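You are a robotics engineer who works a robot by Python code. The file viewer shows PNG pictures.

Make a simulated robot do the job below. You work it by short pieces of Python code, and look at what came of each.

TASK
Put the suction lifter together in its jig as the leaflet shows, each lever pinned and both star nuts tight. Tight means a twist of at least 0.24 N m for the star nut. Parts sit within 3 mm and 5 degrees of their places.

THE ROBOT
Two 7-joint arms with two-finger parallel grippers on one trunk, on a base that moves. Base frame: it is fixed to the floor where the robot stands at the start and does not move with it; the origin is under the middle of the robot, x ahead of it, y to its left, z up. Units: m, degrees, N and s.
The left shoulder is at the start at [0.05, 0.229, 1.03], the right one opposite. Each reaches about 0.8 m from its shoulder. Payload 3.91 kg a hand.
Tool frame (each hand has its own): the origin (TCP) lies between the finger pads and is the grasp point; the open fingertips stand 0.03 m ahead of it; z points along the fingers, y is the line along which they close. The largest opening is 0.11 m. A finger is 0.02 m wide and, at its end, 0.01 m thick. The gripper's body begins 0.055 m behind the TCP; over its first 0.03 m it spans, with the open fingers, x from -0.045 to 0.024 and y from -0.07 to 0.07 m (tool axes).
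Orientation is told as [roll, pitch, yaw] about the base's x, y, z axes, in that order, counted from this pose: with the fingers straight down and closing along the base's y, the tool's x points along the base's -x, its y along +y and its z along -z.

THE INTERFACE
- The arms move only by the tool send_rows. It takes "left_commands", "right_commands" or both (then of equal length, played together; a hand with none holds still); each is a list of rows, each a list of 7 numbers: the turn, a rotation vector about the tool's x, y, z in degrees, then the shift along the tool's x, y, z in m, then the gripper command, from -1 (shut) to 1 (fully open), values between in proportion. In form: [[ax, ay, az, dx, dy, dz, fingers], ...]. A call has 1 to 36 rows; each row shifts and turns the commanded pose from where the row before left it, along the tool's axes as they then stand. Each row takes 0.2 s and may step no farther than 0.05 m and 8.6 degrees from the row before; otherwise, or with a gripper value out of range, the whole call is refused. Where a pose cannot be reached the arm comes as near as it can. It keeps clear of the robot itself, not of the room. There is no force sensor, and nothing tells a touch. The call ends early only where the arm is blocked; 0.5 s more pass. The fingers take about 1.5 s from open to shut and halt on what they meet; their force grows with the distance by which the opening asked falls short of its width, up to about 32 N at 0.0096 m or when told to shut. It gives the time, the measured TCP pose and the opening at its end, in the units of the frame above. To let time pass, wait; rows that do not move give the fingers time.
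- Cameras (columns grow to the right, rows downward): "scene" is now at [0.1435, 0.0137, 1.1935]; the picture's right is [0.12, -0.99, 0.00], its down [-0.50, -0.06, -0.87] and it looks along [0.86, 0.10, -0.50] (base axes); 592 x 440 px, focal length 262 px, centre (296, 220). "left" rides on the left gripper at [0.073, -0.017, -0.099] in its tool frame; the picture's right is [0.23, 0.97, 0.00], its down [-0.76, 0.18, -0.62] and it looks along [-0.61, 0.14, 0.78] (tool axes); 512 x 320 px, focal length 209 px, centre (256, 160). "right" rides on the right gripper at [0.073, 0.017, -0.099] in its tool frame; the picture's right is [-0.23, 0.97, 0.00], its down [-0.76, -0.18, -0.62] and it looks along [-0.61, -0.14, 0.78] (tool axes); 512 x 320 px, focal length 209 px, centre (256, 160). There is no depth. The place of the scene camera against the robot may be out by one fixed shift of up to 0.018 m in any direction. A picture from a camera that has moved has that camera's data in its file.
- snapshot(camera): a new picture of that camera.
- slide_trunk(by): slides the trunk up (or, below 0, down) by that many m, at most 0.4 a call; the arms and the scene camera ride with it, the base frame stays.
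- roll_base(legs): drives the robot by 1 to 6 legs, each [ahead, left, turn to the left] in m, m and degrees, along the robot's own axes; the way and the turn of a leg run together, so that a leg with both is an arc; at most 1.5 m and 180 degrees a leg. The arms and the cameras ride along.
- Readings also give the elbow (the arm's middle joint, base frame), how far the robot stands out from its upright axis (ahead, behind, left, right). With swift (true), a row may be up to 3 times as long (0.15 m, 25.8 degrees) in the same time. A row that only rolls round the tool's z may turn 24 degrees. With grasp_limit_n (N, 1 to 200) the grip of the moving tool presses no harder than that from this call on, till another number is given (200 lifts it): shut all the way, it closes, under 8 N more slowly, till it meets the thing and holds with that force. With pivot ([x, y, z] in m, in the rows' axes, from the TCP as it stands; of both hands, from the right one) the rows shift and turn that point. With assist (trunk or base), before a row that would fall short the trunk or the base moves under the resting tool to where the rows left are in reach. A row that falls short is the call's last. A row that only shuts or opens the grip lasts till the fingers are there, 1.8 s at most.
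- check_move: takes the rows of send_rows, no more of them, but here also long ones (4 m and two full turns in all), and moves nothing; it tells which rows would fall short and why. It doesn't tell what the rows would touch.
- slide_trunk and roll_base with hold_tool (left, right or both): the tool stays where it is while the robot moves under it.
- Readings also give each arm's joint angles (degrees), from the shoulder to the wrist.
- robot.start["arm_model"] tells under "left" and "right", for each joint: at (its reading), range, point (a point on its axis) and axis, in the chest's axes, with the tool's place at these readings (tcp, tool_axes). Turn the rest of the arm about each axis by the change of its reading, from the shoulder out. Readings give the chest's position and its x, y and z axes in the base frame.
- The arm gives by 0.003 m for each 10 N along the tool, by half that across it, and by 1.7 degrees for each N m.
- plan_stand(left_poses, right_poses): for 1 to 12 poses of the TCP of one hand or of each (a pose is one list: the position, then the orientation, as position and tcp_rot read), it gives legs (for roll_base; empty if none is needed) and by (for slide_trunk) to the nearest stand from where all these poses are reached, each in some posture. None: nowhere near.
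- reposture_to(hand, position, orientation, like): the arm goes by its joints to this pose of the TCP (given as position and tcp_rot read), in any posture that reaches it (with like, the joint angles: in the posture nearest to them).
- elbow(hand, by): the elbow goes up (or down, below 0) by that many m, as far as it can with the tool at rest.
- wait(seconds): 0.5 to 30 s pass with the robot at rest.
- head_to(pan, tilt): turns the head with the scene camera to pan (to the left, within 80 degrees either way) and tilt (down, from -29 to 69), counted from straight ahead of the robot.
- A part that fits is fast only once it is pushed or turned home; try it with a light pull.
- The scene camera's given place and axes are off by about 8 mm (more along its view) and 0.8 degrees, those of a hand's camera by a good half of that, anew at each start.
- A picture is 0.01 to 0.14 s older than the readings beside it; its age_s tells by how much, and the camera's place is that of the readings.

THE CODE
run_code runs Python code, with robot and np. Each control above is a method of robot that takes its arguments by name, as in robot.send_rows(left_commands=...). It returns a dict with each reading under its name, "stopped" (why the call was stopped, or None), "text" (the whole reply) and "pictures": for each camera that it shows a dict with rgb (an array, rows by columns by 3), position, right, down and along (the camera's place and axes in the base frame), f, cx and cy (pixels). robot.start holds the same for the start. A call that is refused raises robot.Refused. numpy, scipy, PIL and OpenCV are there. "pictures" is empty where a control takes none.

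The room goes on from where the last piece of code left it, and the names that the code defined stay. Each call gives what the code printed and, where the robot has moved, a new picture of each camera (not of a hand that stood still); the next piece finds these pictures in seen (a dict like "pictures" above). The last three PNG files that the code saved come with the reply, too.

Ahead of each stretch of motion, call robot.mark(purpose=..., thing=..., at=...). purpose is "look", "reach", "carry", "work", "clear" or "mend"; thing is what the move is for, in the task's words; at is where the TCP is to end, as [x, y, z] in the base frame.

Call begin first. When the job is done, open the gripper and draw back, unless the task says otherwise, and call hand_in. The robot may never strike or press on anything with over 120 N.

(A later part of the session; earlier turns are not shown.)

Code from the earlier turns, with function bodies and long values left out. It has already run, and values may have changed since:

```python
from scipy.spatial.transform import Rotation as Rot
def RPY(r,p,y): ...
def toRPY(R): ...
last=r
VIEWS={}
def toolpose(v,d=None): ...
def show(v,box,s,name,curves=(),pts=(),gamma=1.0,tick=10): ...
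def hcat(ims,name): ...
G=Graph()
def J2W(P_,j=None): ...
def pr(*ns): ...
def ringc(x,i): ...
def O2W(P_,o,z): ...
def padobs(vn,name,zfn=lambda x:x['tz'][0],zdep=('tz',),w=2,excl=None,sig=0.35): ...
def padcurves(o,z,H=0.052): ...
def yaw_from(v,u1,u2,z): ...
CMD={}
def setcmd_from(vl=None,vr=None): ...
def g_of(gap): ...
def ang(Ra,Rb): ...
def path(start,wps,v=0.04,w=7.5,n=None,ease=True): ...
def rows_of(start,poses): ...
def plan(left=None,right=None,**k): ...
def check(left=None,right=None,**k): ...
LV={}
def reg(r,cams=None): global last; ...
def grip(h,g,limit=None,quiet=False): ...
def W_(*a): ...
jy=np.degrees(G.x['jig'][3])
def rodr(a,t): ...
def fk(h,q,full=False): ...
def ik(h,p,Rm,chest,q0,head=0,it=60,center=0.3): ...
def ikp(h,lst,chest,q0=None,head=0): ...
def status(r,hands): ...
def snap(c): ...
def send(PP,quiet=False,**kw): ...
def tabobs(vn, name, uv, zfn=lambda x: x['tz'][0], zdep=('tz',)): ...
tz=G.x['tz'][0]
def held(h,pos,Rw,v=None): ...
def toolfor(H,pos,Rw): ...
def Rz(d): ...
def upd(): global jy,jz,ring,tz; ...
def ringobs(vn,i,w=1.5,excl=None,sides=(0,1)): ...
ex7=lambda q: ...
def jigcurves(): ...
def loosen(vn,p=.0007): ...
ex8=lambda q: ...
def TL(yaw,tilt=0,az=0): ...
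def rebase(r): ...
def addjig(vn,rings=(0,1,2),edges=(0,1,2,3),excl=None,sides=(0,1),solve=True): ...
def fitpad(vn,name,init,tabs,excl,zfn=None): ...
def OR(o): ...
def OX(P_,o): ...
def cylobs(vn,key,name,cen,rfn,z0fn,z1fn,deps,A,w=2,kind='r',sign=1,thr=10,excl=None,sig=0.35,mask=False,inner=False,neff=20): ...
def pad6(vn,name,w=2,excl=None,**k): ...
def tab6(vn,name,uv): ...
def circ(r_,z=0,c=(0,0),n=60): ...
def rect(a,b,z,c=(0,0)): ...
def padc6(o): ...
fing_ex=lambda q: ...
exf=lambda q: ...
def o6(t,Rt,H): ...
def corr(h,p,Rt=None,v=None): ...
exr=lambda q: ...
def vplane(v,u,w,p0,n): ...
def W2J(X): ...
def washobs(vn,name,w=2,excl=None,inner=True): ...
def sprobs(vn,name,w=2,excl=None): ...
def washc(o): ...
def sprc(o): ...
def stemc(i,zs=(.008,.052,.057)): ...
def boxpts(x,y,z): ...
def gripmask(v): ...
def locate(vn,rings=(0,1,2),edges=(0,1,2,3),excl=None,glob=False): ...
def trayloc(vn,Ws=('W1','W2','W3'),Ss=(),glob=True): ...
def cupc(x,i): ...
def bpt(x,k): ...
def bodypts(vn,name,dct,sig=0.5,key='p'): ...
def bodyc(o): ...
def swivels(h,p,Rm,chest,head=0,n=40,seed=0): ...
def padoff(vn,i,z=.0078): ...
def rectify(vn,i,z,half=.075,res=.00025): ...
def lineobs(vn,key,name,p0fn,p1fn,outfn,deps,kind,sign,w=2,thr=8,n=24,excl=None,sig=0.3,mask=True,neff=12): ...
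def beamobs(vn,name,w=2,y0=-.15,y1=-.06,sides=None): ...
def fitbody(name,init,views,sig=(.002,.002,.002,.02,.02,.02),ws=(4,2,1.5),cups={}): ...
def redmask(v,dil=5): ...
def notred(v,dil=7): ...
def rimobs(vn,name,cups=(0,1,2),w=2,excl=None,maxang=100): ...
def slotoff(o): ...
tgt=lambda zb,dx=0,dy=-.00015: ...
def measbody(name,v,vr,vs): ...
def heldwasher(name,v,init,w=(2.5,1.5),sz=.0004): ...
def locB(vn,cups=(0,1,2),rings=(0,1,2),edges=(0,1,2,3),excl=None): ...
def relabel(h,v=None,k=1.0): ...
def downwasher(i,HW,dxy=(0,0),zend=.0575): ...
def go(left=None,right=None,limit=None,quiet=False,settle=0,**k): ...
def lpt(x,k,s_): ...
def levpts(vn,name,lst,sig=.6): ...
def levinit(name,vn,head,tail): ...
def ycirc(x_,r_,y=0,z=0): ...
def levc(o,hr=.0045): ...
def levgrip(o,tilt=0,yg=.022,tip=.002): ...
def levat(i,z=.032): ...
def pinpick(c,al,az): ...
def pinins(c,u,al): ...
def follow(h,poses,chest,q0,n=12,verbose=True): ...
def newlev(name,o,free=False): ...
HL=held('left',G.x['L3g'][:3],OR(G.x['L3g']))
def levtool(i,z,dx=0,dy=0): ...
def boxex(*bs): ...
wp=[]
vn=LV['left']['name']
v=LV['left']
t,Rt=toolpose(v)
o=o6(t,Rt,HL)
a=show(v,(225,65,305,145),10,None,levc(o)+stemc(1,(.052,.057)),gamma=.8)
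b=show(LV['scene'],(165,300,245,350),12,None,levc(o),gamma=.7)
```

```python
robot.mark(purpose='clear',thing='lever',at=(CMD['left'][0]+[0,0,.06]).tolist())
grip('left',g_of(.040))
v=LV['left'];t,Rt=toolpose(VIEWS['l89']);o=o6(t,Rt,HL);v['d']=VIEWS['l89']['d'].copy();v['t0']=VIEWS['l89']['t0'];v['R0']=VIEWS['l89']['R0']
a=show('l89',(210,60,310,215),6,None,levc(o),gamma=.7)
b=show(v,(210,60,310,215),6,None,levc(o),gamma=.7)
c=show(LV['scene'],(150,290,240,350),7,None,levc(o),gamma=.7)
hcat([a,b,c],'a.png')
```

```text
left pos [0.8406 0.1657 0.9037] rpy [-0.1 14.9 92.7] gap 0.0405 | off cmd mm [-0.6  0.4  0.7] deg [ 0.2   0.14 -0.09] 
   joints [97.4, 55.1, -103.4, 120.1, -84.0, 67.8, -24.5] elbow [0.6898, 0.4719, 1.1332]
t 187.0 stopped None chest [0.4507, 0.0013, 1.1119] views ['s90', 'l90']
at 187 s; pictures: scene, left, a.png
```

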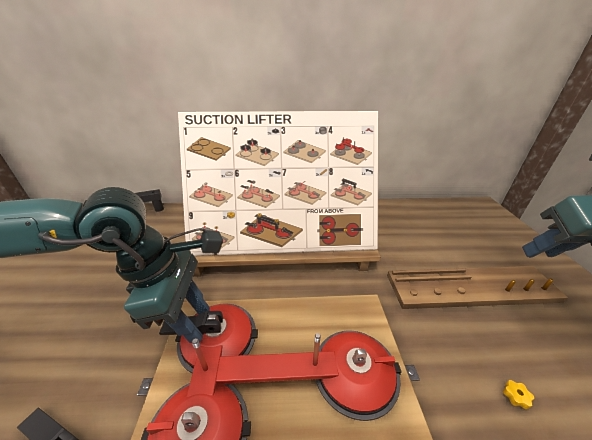

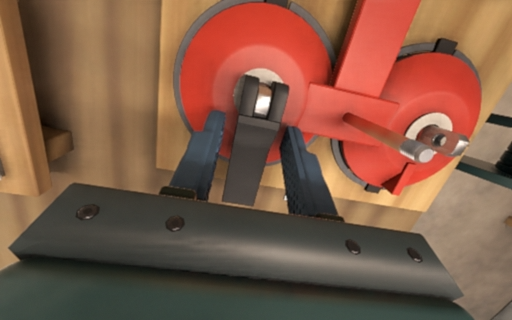

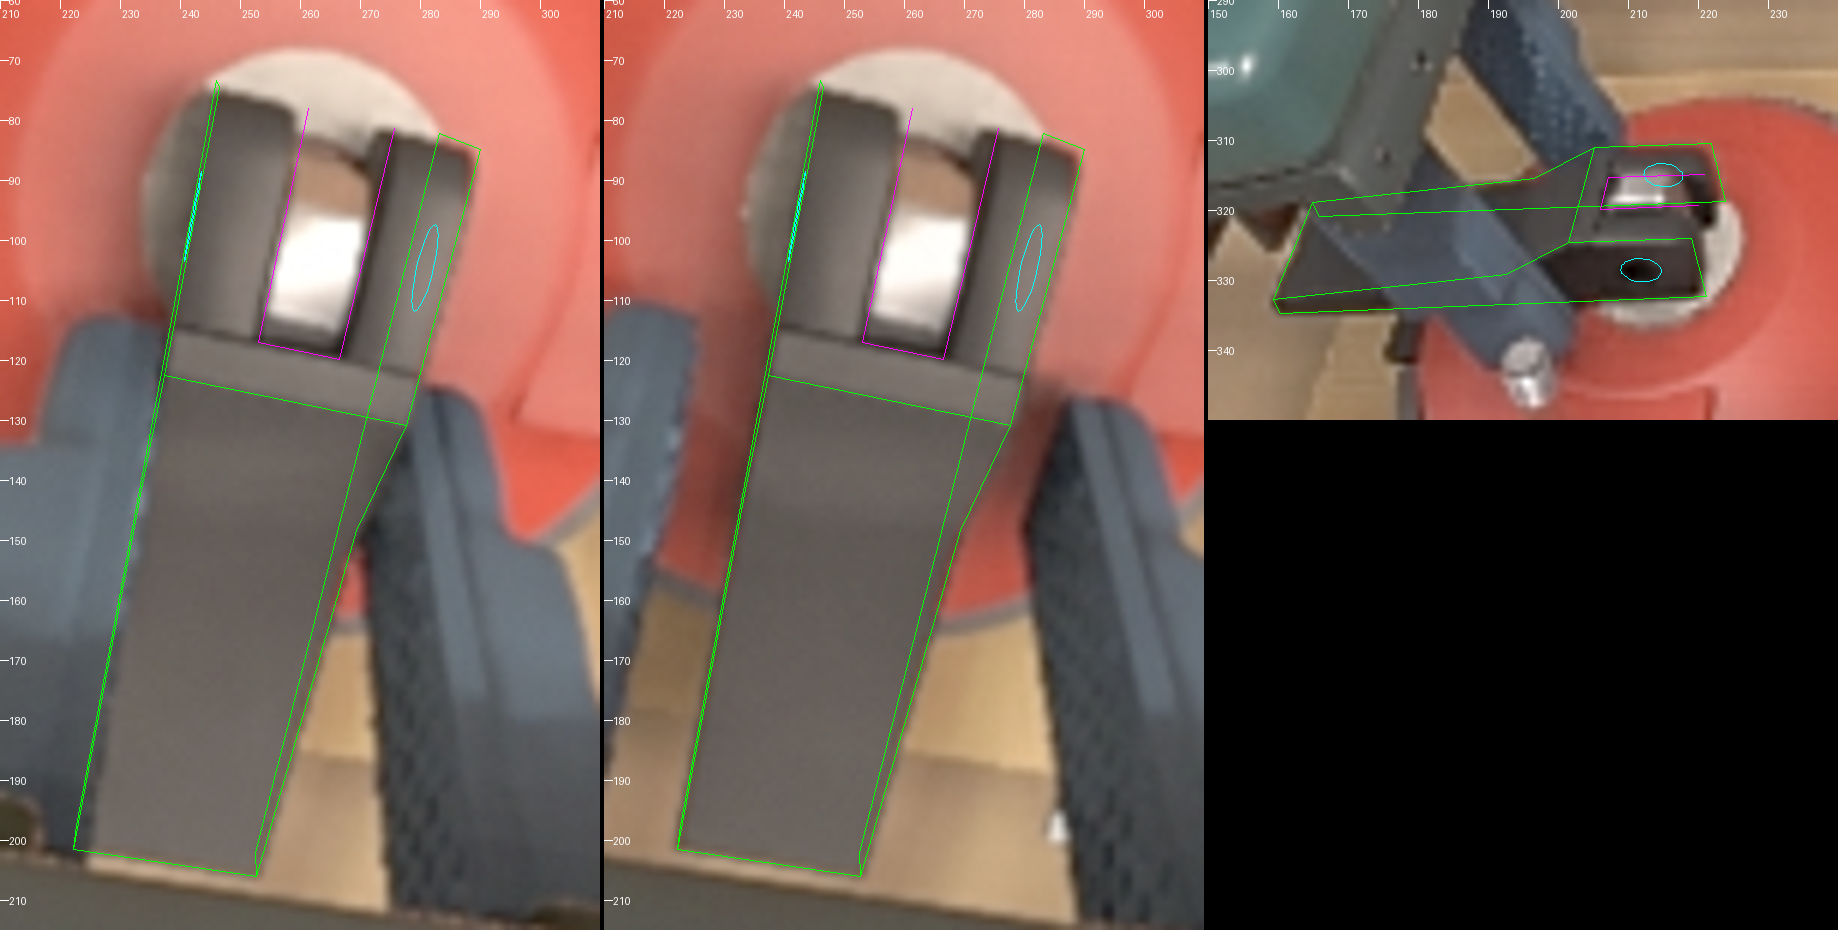

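```python
t,Rt=toolpose(VIEWS['l89']);G.var('LJ1',o6(t,Rt,HL),[.001]*3+[.01]*3)
pL1,RL1=levgrip(G.x['L1'],0)
mv=np.array([-.14,.05,0])
p0=CMD['left'][0].copy();tgt=pL1-mv+[0,0,.085]
robot.mark(purpose='reach',thing='lever',at=pL1.tolist())
go(left=[(p0+[0,.008,.04],None,None,.03),(tgt,RL1,g_of(.044))],quiet=True)
r=robot.roll_base(legs=[[-.14,.05,0]]);rebase(r)
show(LV['left'],(150,30,380,230),4,'a.png',levc(G.x['L1']),gamma=.7)
```

```text
left pos [0.7051 0.3177 0.9394] rpy [-0.1  0.  66.3] gap 0.0445 | off cmd mm [0. 0. 0.] deg [0. 0. 0.] 
   joints [103.1, 63.6, -102.8, 118.4, -85.4, 86.3, -59.9] elbow [0.5134, 0.5492, 1.1461]
right pos [ 0.7615 -0.3515  1.    ] rpy [   0.6   25.  -178.9] gap 0.024 | off cmd mm [0. 0. 0.] deg [0. 0. 0.] 
   joints [93.3, 83.5, -82.7, 113.6, -98.2, 77.9, 30.0] elbow [0.418, -0.4849, 1.1184]
t 190.6 stopped None chest [0.3116, 0.049, 1.1162] views ['s92', 'l92', 'r92']
[0.3108, 0.0479, 0.4]
at 191 s; pictures: scene, right, left, a.png
```

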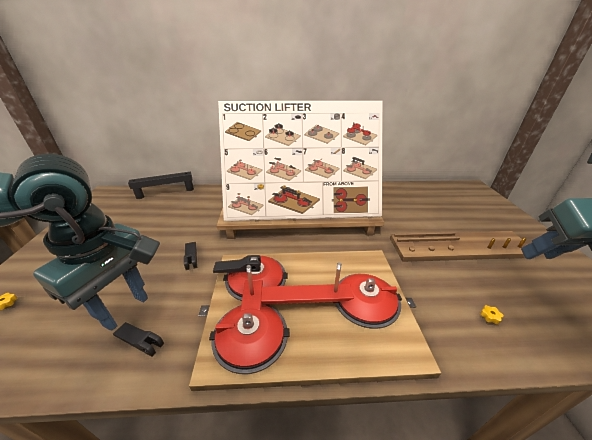

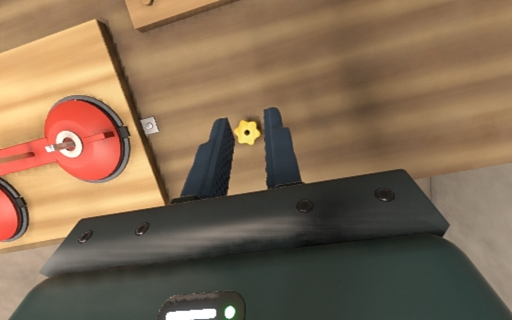

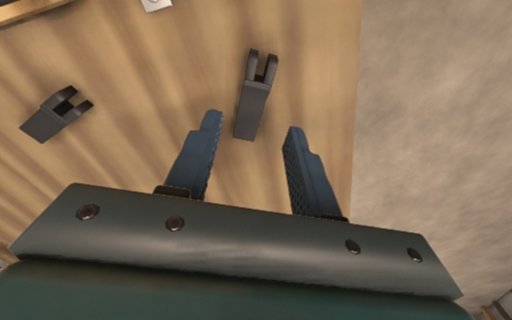

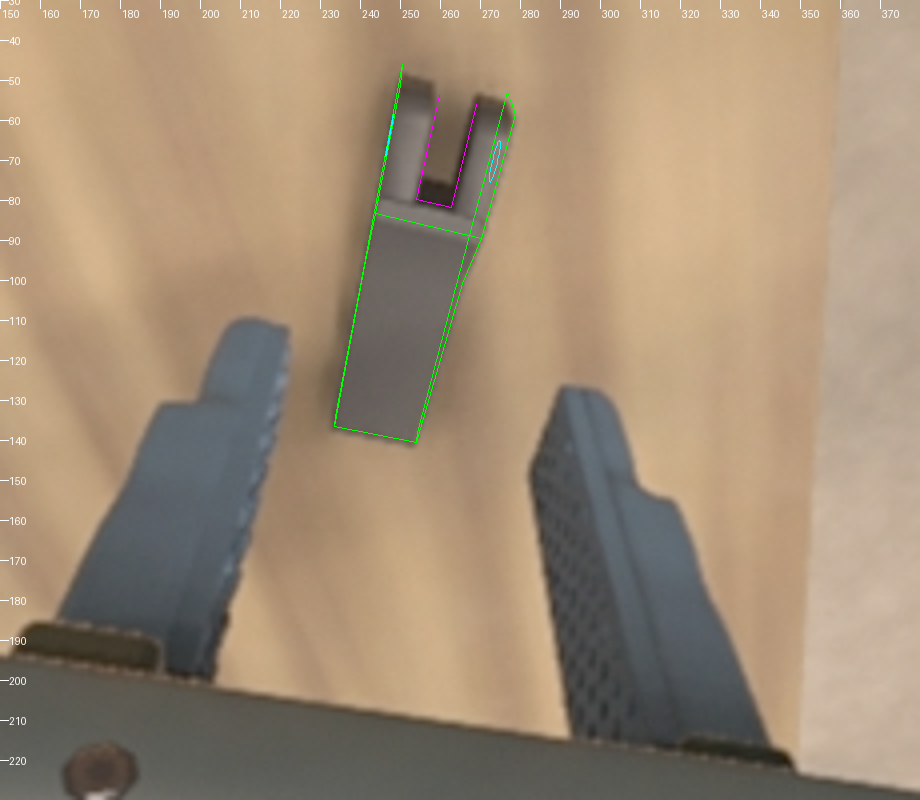

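```python
go(left=[(pL1+[0,0,.025],RL1,None),(pL1+[0,0,-.0005],RL1,None,.02)],quiet=True)
grip('left',-1,limit=24)
v=LV['left']
show(v,(200,60,320,220),7,'a.png',levc(G.x['L1']),gamma=.6)
```

```text
left pos [0.7032 0.3184 0.8508] rpy [-0.   0.  66.3] gap 0.0253 | off cmd mm [-1.4  0.2 -1.3] deg [-0.04 -0.03 -0.09] 
   joints [92.2, 62.4, -107.1, 116.7, -96.0, 76.0, -58.9] elbow [0.5185, 0.5464, 1.1176]
t 193.0 stopped None chest [0.3114, 0.0491, 1.1162] views ['s94', 'l94']
at 193 s; pictures: scene, left, a.png
```

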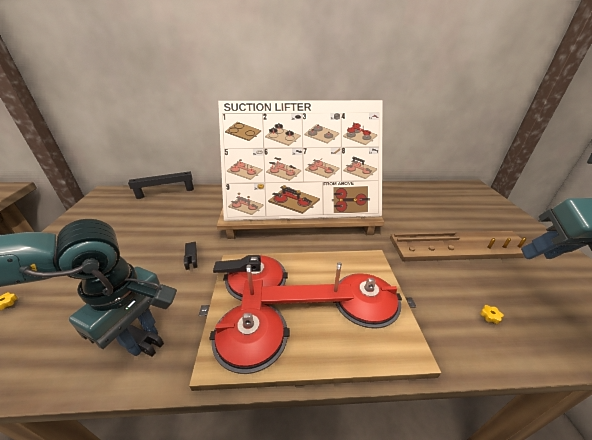

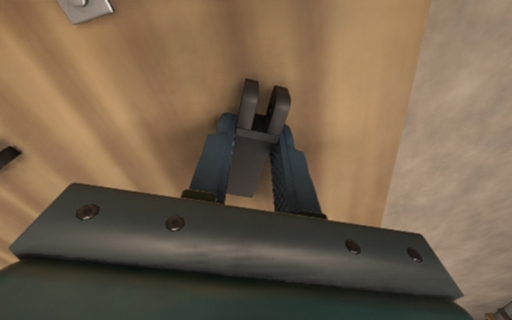

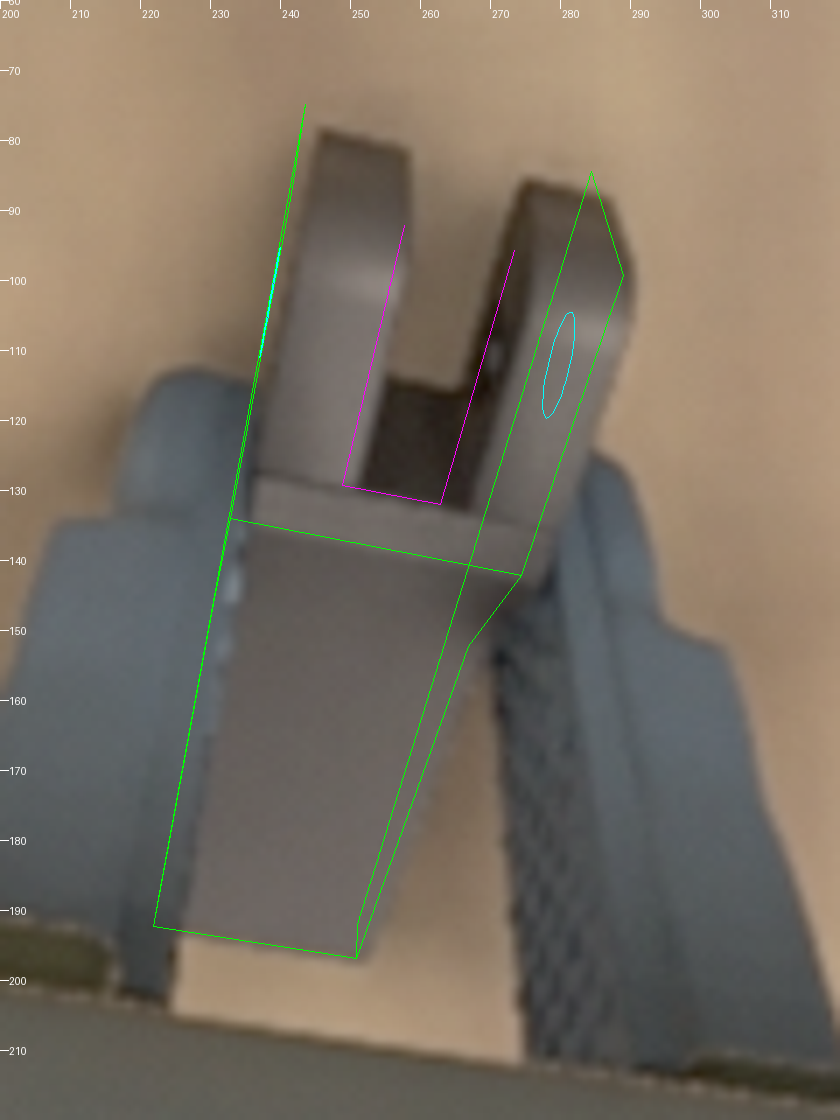

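```python
newlev('L1g',np.r_[G.x['L1'][:2],tz,0,0,G.x['L1'][5]])
levpts('l94','L1g',[('slot',(236.4,127.4)),('slot',(279.0,135.5)),('top',(236.0,134.6)),('top',(277.0,142.7)),('sin',(251.6,130.3)),('sin',(267.0,133.2)),('tail',(252.5,197.6))],.35)
G.solve(free=['L1g','v_l94']);G.report('L1g');pr('L1g')
HL=held('left',G.x['L1g'][:3],OR(G.x['L1g']));print(HL[0],Rot.from_matrix(HL[1]).as_euler('xyz',degrees=True),LV['left']['d'])
p1,R1=levtool(0,.062,0,.001);print(p1,toRPY(R1))
p0=CMD['left'][0].copy()
Lw=[(p0+[0,-.002,.04],None,None,.025),(p0*.5+p1*.5+[0,0,.048],RPY(0,0,82),None,.035),(p1+[0,0,.006],R1,None,.03),(p1,R1,None,.01)]
check(left=Lw)
robot.mark(purpose='carry',thing='lever',at=levtool(0,.0325)[0].tolist())
go(left=Lw,settle=2)
def levrel(i,cups,exb=((185,105,330,230),)):
    vn=LV['left']['name'];locB(vn,cups=cups,rings=cups,excl=boxex(*exb))
    v=LV['left'];t,Rt=toolpose(v);o=o6(t,Rt,HL)
    print('lever in jig rel stem',((W2J(o[:3])-ringc(G.x,i))*1000).round(2),np.degrees(o[3:])-[0,0,jy]);return o
o=levrel(0,(0,1));v=LV['left']
a=show(v,(230,65,300,145),11,None,gamma=.8)
b=show(v,(230,65,300,145),11,None,levc(o)+stemc(0,(.032,.052,.057)),gamma=.8)
hcat([a,b],'a.png')
```

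```text
('l94', 'L1gp') 14 rms 1.42 med -0.23
L1g [ 0.6945  0.2989  0.8196  0.0004 -0.0003 -0.4128] +- [0.0004 0.0005 0.0003 0.0019 0.002  0.0041]
[0.0214 0.0001 0.0312] [-179.9363   -0.035   -90.0867] [ 0.     -0.     -0.     -0.0001  0.0001  0.    ]
[0.7078 0.1527 0.9294] [-0.0351  0.0636 92.7121]
10 rows: every row is in reach
left pos [0.7069 0.1531 0.9284] rpy [ 0.   0.1 92.7] gap 0.0252 | off cmd mm [-0.9  0.4 -1. ] deg [-0.07  0.06 -0.  ] 
   joints [100.3, 34.6, -100.6, 113.3, -84.0, 82.3, -9.9] elbow [0.626, 0.4393, 1.16]
t 195.7 stopped None chest [0.3115, 0.0492, 1.1125] views ['s95', 'l95']
l95 n 53 mad 0.53 d [ 0.3 -0.4 -0.1] sd [0.1 0.1 0.1] pose [0.7072 0.1527 0.9283] ('off cmd', array([-0.6, -0. , -1.1]))
lever in jig rel stem [-0.66  1.   60.95] [-0.023   0.0146 -0.0364]
at 196 s; pictures: scene, left, a.png
```

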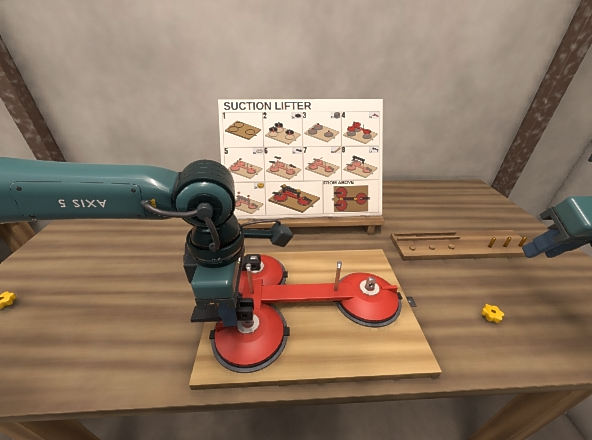

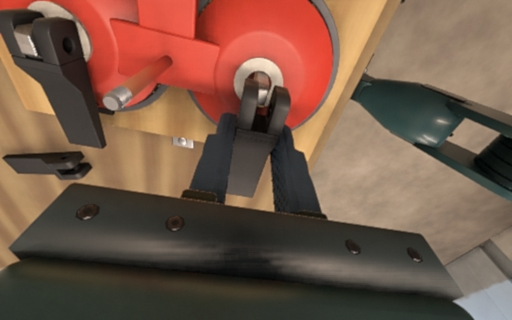

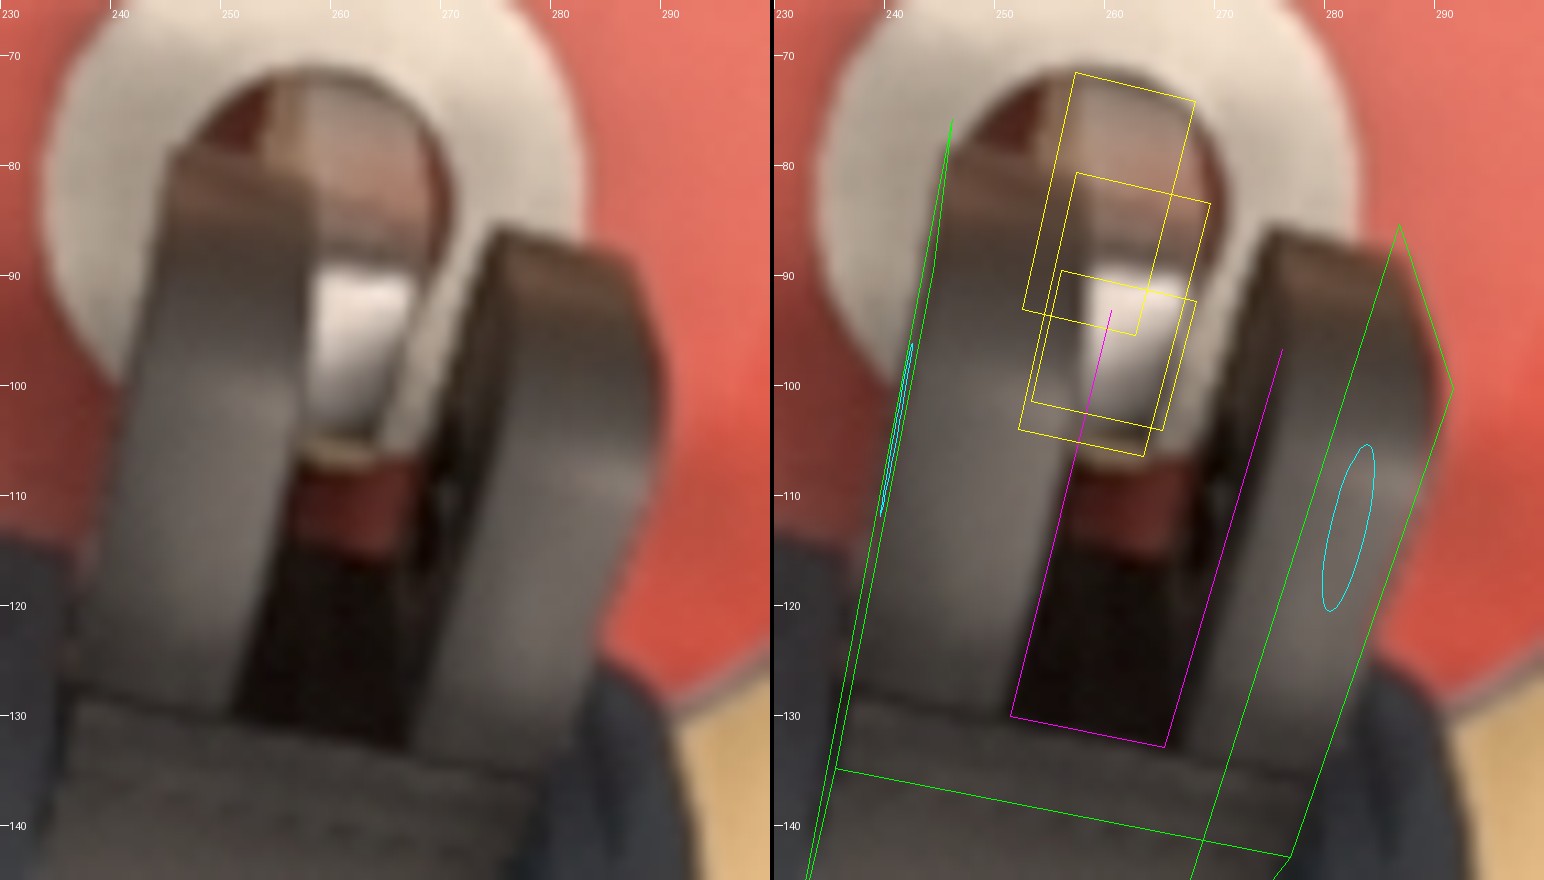

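```python
def levdown(i,dx,dy0=0,zend=.0324):
    v=LV['left'];wp=[]
    for z,dy,sp in((.0595,.001,.002),(.050,.0008,.008),(.036,0,.01),(zend,0,.004)):
        p,Rt=levtool(i,z,dx,dy+dy0);pc,Rc=corr('left',p,Rt,v);wp.append((pc,Rc,None,sp))
    go(left=wp,settle=2)
levdown(0,.0003,0)
o=levrel(0,(0,1));v=LV['left']
a=show(v,(225,65,305,145),10,None,levc(o)+stemc(0,(.052,.057)),gamma=.8)
b=show(LV['scene'],(205,300,275,345),12,None,levc(o),gamma=.7)
hcat([a,b],'a.png')
```

```text
left pos [0.7082 0.1511 0.901 ] rpy [-0.   0.  92.7] gap 0.0252 | off cmd mm [-0.6 -0.6  0.1] deg [ 0.    0.03 -0.03] 
   joints [97.3, 34.0, -102.5, 112.8, -87.6, 79.9, -9.5] elbow [0.6256, 0.436, 1.1411]
t 197.4 stopped None chest [0.3115, 0.0492, 1.1126] views ['s96', 'l96']
l96 n 52 mad 0.55 d [ 0.3  0.3 -0.4] sd [0.1 0.1 0.1] pose [0.7086 0.1514 0.9005] ('off cmd', array([-0.2, -0.4, -0.3]))
lever in jig rel stem [ 0.67 -0.34 33.13] [ 0.0492  0.0413 -0.04  ]
at 197 s; pictures: scene, left, a.png
```

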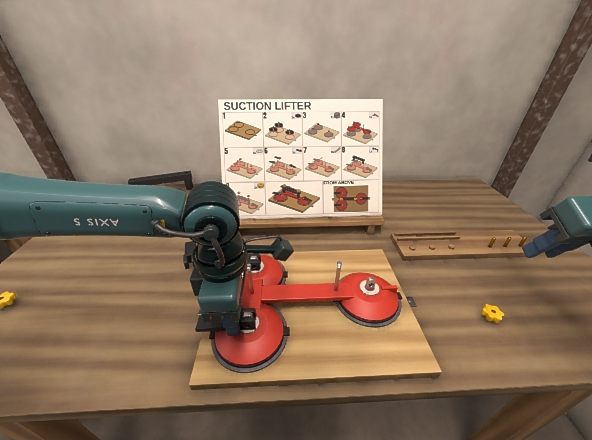

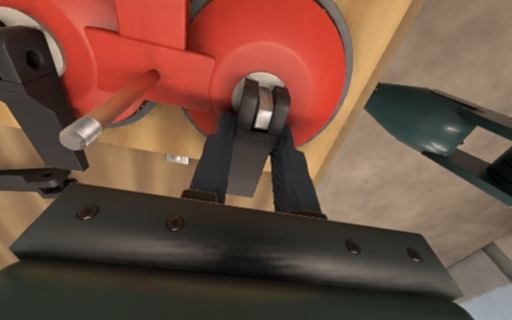

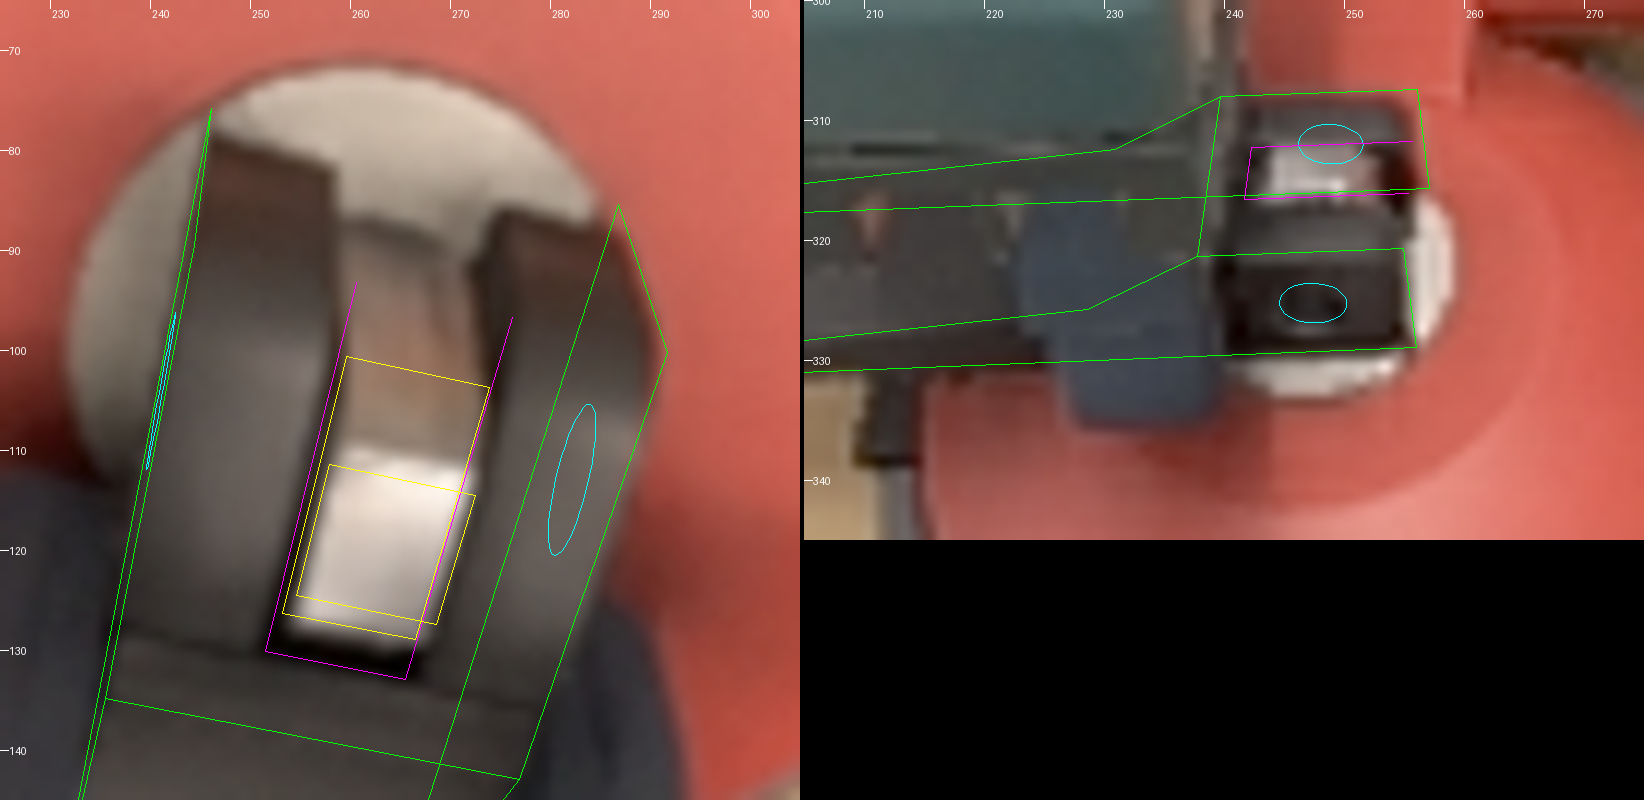

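```python
G.var('LJ0',o,[.001]*3+[.01]*3)
robot.mark(purpose='clear',thing='lever',at=(CMD['left'][0]+[0,0.01,.05]).tolist())
grip('left',g_of(.042))
v=LV['left'];v['d']=VIEWS['l96']['d'].copy();v['t0']=VIEWS['l96']['t0'];v['R0']=VIEWS['l96']['R0']
a=show('l96',(210,60,310,215),6,None,levc(o),gamma=.7)
b=show(v,(210,60,310,215),6,None,levc(o),gamma=.7)
hcat([a,b],'a.png')
def levgrip2(o,tilt=15,yg=.022,tip=.0025):
    psi=np.degrees(o[5]);Rt=TL(psi-90,tilt,psi+90);c=OX([0,yg,tip+.008*np.sin(np.radians(tilt))],o)
    return c-.031*Rt[:,2],Rt
pL2,RL2=levgrip2(G.x['L2']);print(pL2,toRPY(RL2))
p0=CMD['left'][0].copy()
Lw=[(p0+[0,.004,.045],None,None,.03),(np.array([.79,.255,.965]),TL(140,5,20),g_of(.044)),(pL2+[-.012,-.004,.05],RL2,None),(pL2,RL2,None,.02)]
check(left=Lw)
p2,R2=levgrip2(levat(2))
follow('left',[('a',Lw[1][0],Lw[1][1]),('L2',pL2,RL2),('mid',np.array([.85,.1,1.0]),TL(145,15,-35)),('st2',p2,R2)],np.array(last['chest position']),last['left_joint angles'])
```

```text
left pos [0.7083 0.1511 0.901 ] rpy [-0.   0.  92.7] gap 0.0421 | off cmd mm [-0.5 -0.6  0.1] deg [ 0.    0.03 -0.03] 
   joints [97.3, 34.0, -102.5, 112.8, -87.6, 79.9, -9.5] elbow [0.6256, 0.436, 1.1411]
t 198.0 stopped None chest [0.3115, 0.0492, 1.1125] views ['s97', 'l97']
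[0.9078 0.3008 0.8541] [  -0.       15.     -160.8209]
20 rows: every row is in reach
   a         [103.  45. -99. 102. -86.  87.  16.] err 0.000 minmargin 28 minj6 81 elbow [0.59 0.49 1.16]
   L2        [  86.   38.  -97.   76. -104.   72.   61.] err 0.000 minmargin 30 minj6 72 elbow [0.62 0.45 1.09]
   mid       [100.  23. -91.  85. -88.  80.  27.] err 0.000 minmargin 35 minj6 73 elbow [0.65 0.38 1.16]
   st2       [ 88.  -7. -93.  63. -86.  72. -17.] err 0.000 minmargin 16 minj6 72 elbow [0.67 0.22 1.1 ]
at 198 s; pictures: scene, left, a.png
```

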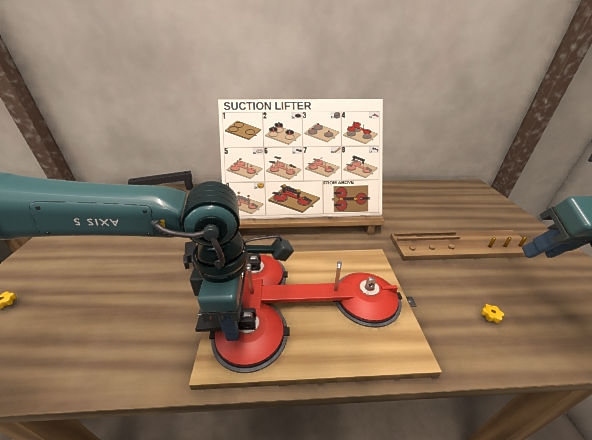

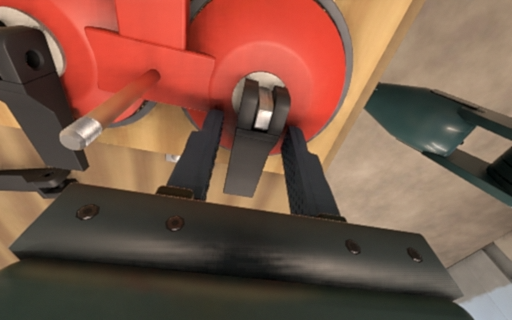

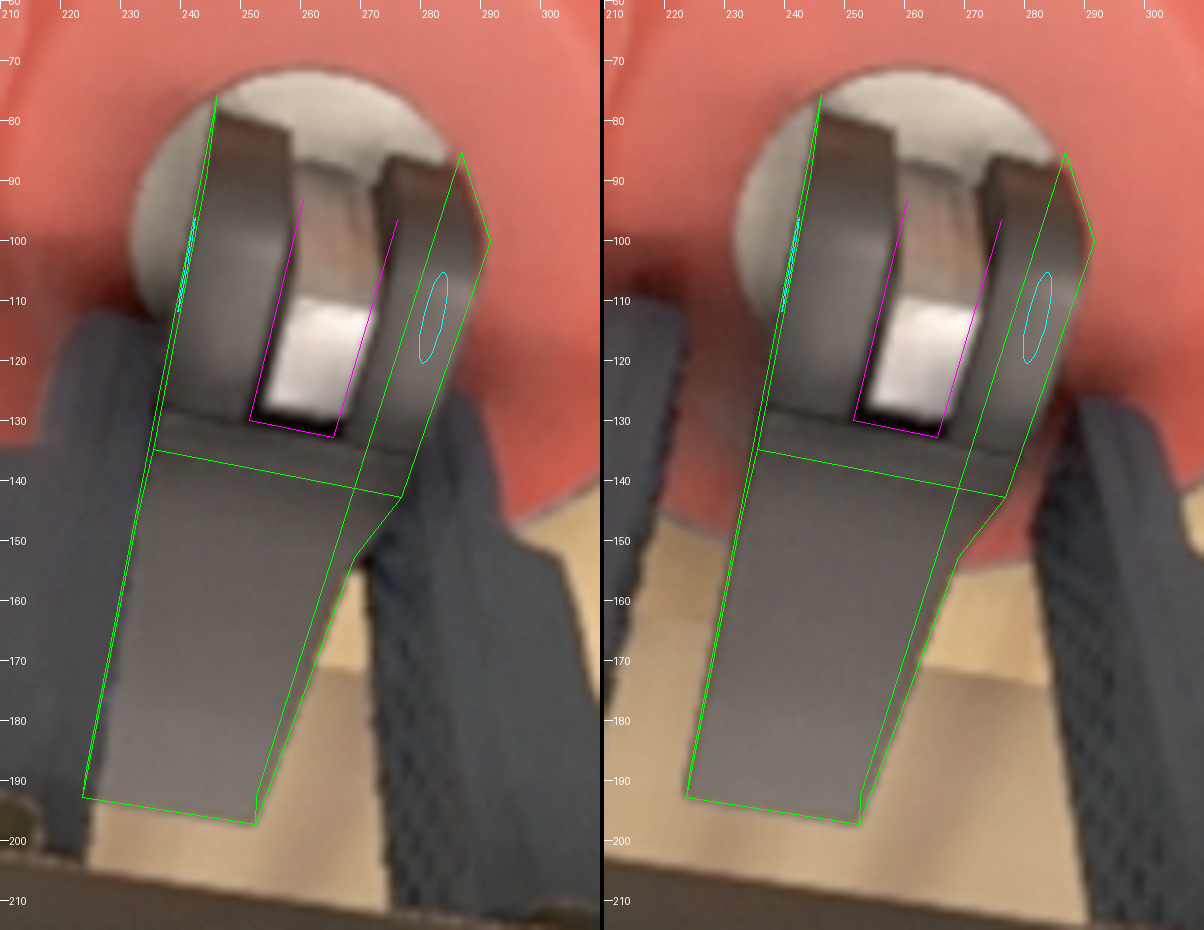

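```python
robot.mark(purpose='reach',thing='lever',at=pL2.tolist())
Lw[-1]=(pL2+[.0005,0,.0005],RL2,None,.02)
go(left=Lw,quiet=True)
grip('left',-1,limit=24)
v=LV['left']
show(v,(200,20,320,200),6,'a.png',levc(G.x['L2']),gamma=.6)
```

```text
left pos [0.9079 0.3008 0.8521] rpy [   0.    15.  -160.9] gap 0.0256 | off cmd mm [-0.4 -0.  -2.5] deg [-0.06  0.03 -0.09] 
   joints [91.8, 36.1, -108.0, 75.3, -97.8, 66.3, 61.8] elbow [0.6202, 0.4461, 1.1181]
t 203.6 stopped None chest [0.3111, 0.0509, 1.1156] views ['s99', 'l99']
at 204 s; pictures: scene, left, a.png
```

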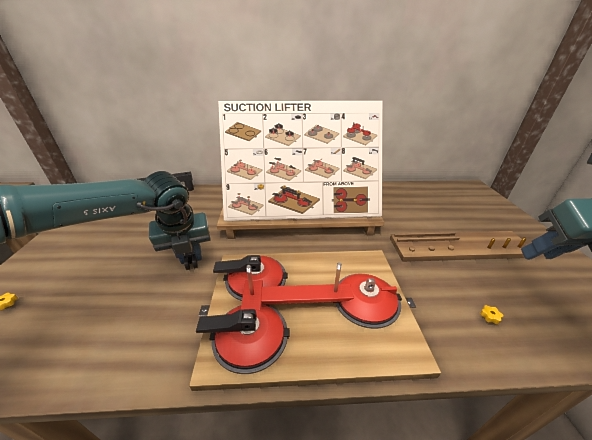

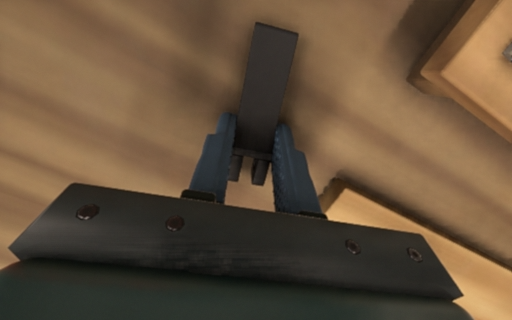

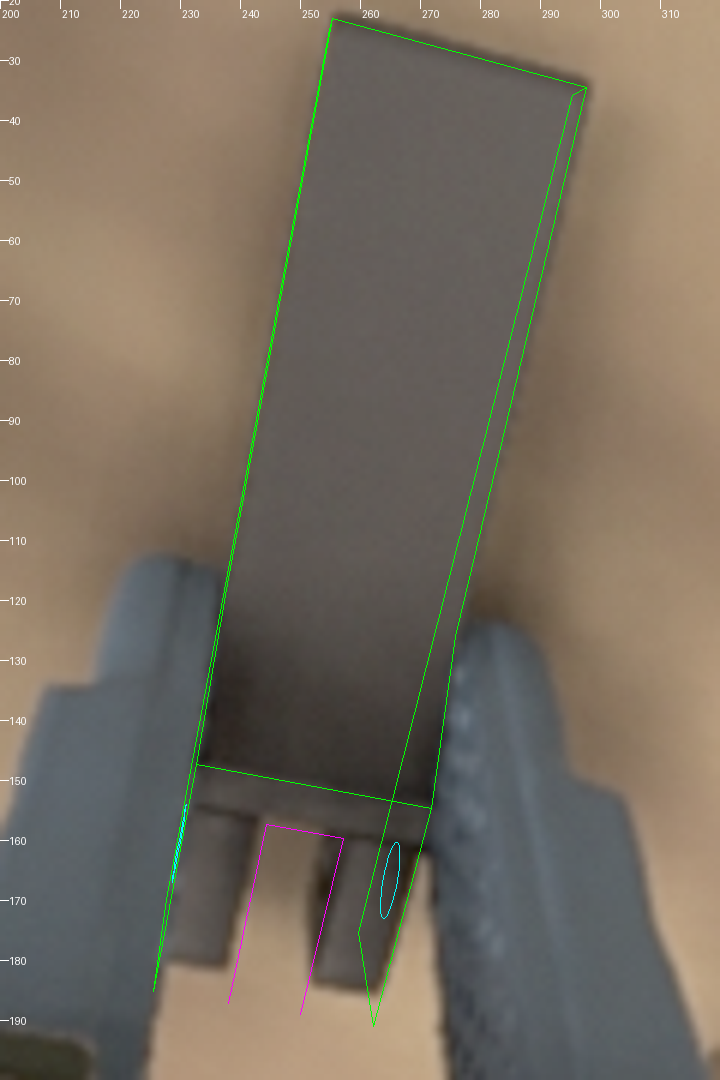

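```python
newlev('L2g',np.r_[G.x['L2'][:2],tz,0,0,G.x['L2'][5]])
levpts('l99','L2g',[('tail',(254.7,22.2)),('tail',(298.3,34.2)),('top',(232.7,147.7)),('top',(272.0,155)),('sin',(243.0,156.2)),('sin',(257.2,158.6))],.35)
G.solve(free=['L2g','v_l99']);G.report('L2g');pr('L2g')
HL=held('left',G.x['L2g'][:3],OR(G.x['L2g']));print(HL[0],Rot.from_matrix(HL[1]).as_euler('xyz',degrees=True),LV['left']['d'])
p1,R1=levtool(2,.063,0,.002);print(p1,toRPY(R1))
p0=CMD['left'][0].copy()
Lw=[(p0+[-.003,-.004,.05],None,None,.025),(np.array([.885,.20,.975]),TL(172,15,-8),None,.035),(np.array([.85,.02,.99]),TL(125,15,-55),None,.035),(p1+[.006,.002,.04],R1,None,.03),(p1+[0,0,.008],R1,None,.02),(p1,R1,None,.01)]
check(left=Lw)
robot.mark(purpose='carry',thing='lever',at=levtool(2,.0325)[0].tolist())
go(left=Lw,settle=2)
o=levrel(2,(2,),((185,105,330,230),(230,15,305,120)));v=LV['left']
a=show(v,(215,125,285,205),11,None,gamma=.7)
b=show(v,(215,125,285,205),11,None,levc(o)+stemc(2,(.032,.052,.057)),gamma=.7)
hcat([a,b],'a.png')
```

```text
('l99', 'L2gp') 12 rms 1.88 med -0.28
L2g [ 0.8948  0.2965  0.8197  0.0001 -0.0004 -1.2374] +- [0.0004 0.0004 0.0003 0.002  0.002  0.0032]
[-0.0217 -0.0002  0.0276] [165.0738  -0.0475  89.9954] [-0.     -0.     -0.0001 -0.      0.0001  0.    ]
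[ 0.7874 -0.1075  0.9315] [ 0.0463 14.9262 92.7941]
21 rows: every row is in reach
left pos [ 0.7862 -0.1077  0.9296] rpy [ 0.3 14.9 92.8] gap 0.0255 | off cmd mm [-1.2 -0.2 -1.9] deg [-0.02  0.2  -0.03] 
   joints [92.7, -7.9, -92.6, 62.5, -81.6, 74.4, -17.7] elbow [0.6644, 0.2185, 1.1194]
t 208.5 stopped None chest [0.3109, 0.0509, 1.1071] views ['s100', 'l100']
l100 n 87 mad 0.21 d [ 0.1 -0.3  0.9] sd [0.1 0.1 0.1] pose [ 0.7863 -0.1079  0.9305] ('off cmd', array([-1.1, -0.4, -1.1]))
lever in jig rel stem [-1.19 -2.37 61.92] [   0.0088    0.17   -180.0066]
at 208 s; pictures: scene, left, a.png
```

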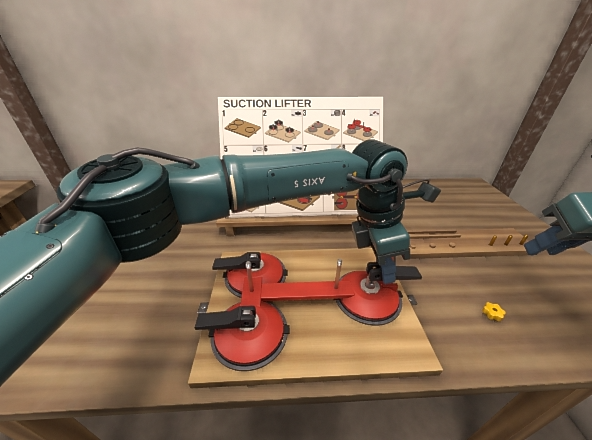

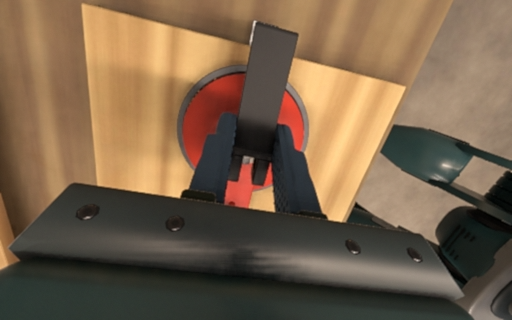

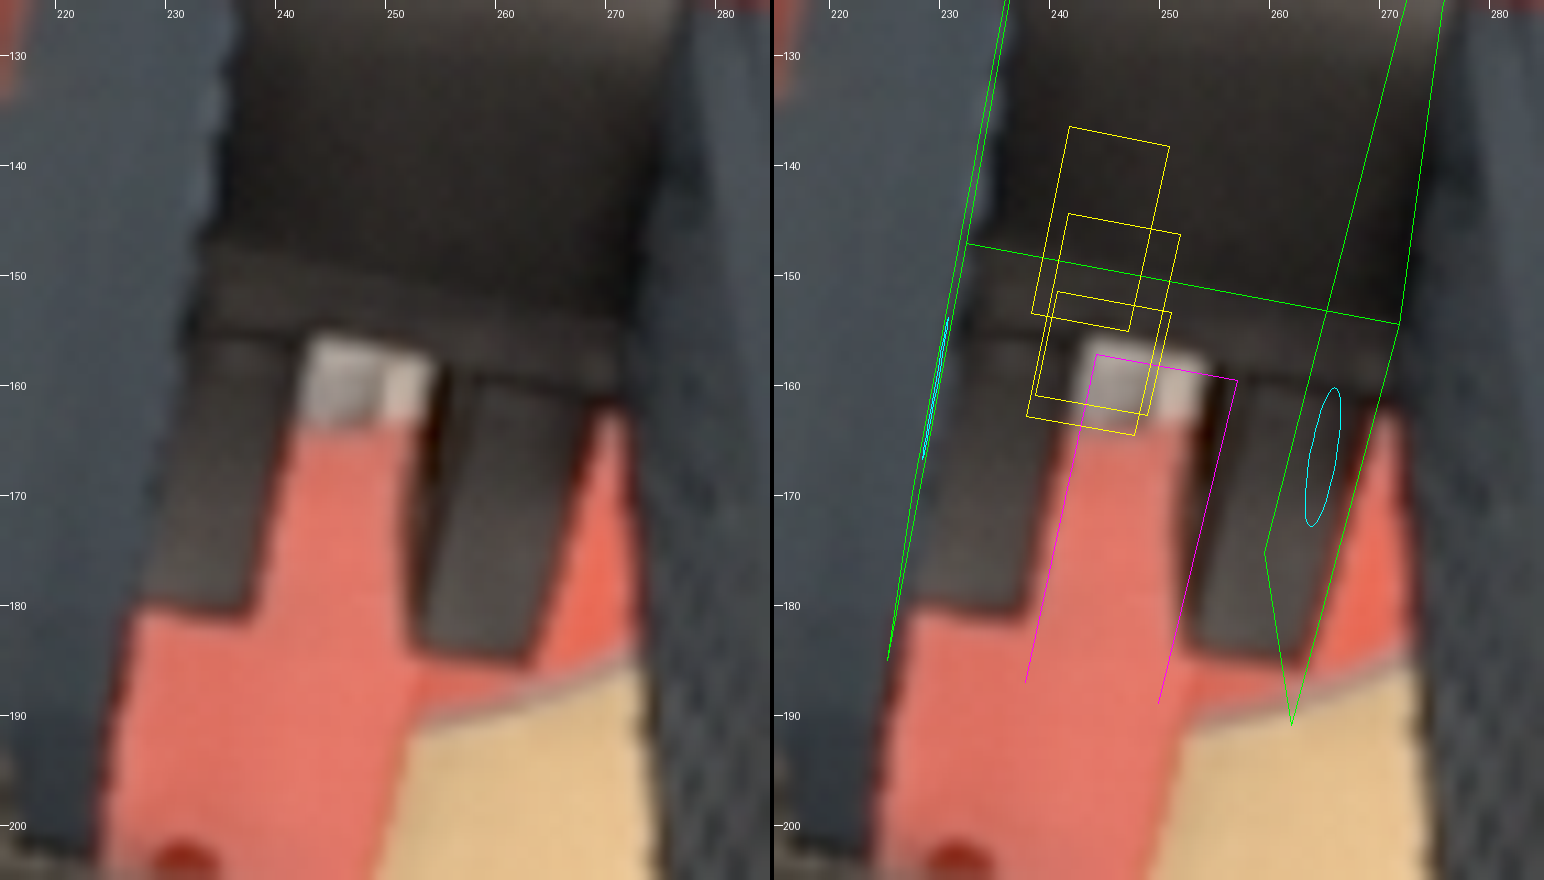

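```python
c1=ringc(G.x,1)
def stemhole(i,x_,r_=.004,z=.0438): 
    c=ringc(G.x,i);return J2W(ycirc(c[0]+x_,r_,c[1],z))
a=show('l95',(0,0,115,155),7,None,gamma=.55)
b=show('l95',(0,0,115,155),7,None,levc(G.x['LJ1'],.004)+stemc(1,(.052,.057))+[(stemhole(1,-.004),3)],gamma=.55)
hcat([a,b],'a.png')
a=show('l96',(0,10,70,110),11,None,gamma=.55)
b=show('l96',(0,10,70,110),11,None,levc(G.x['LJ1'],.004)+[(stemhole(1,-.004),3)],gamma=.55)
hcat([a,b],'b.png')
a=show('l89',(405,115,475,175),12,None,gamma=.8)
b=show('l89',(405,115,475,175),12,None,stemc(0,(.052,.057))+[(stemhole(0,.004),3)],gamma=.8)
hcat([a,b],'c.png')
```

```text
at 208 s; pictures: a.png, b.png, c.png
```

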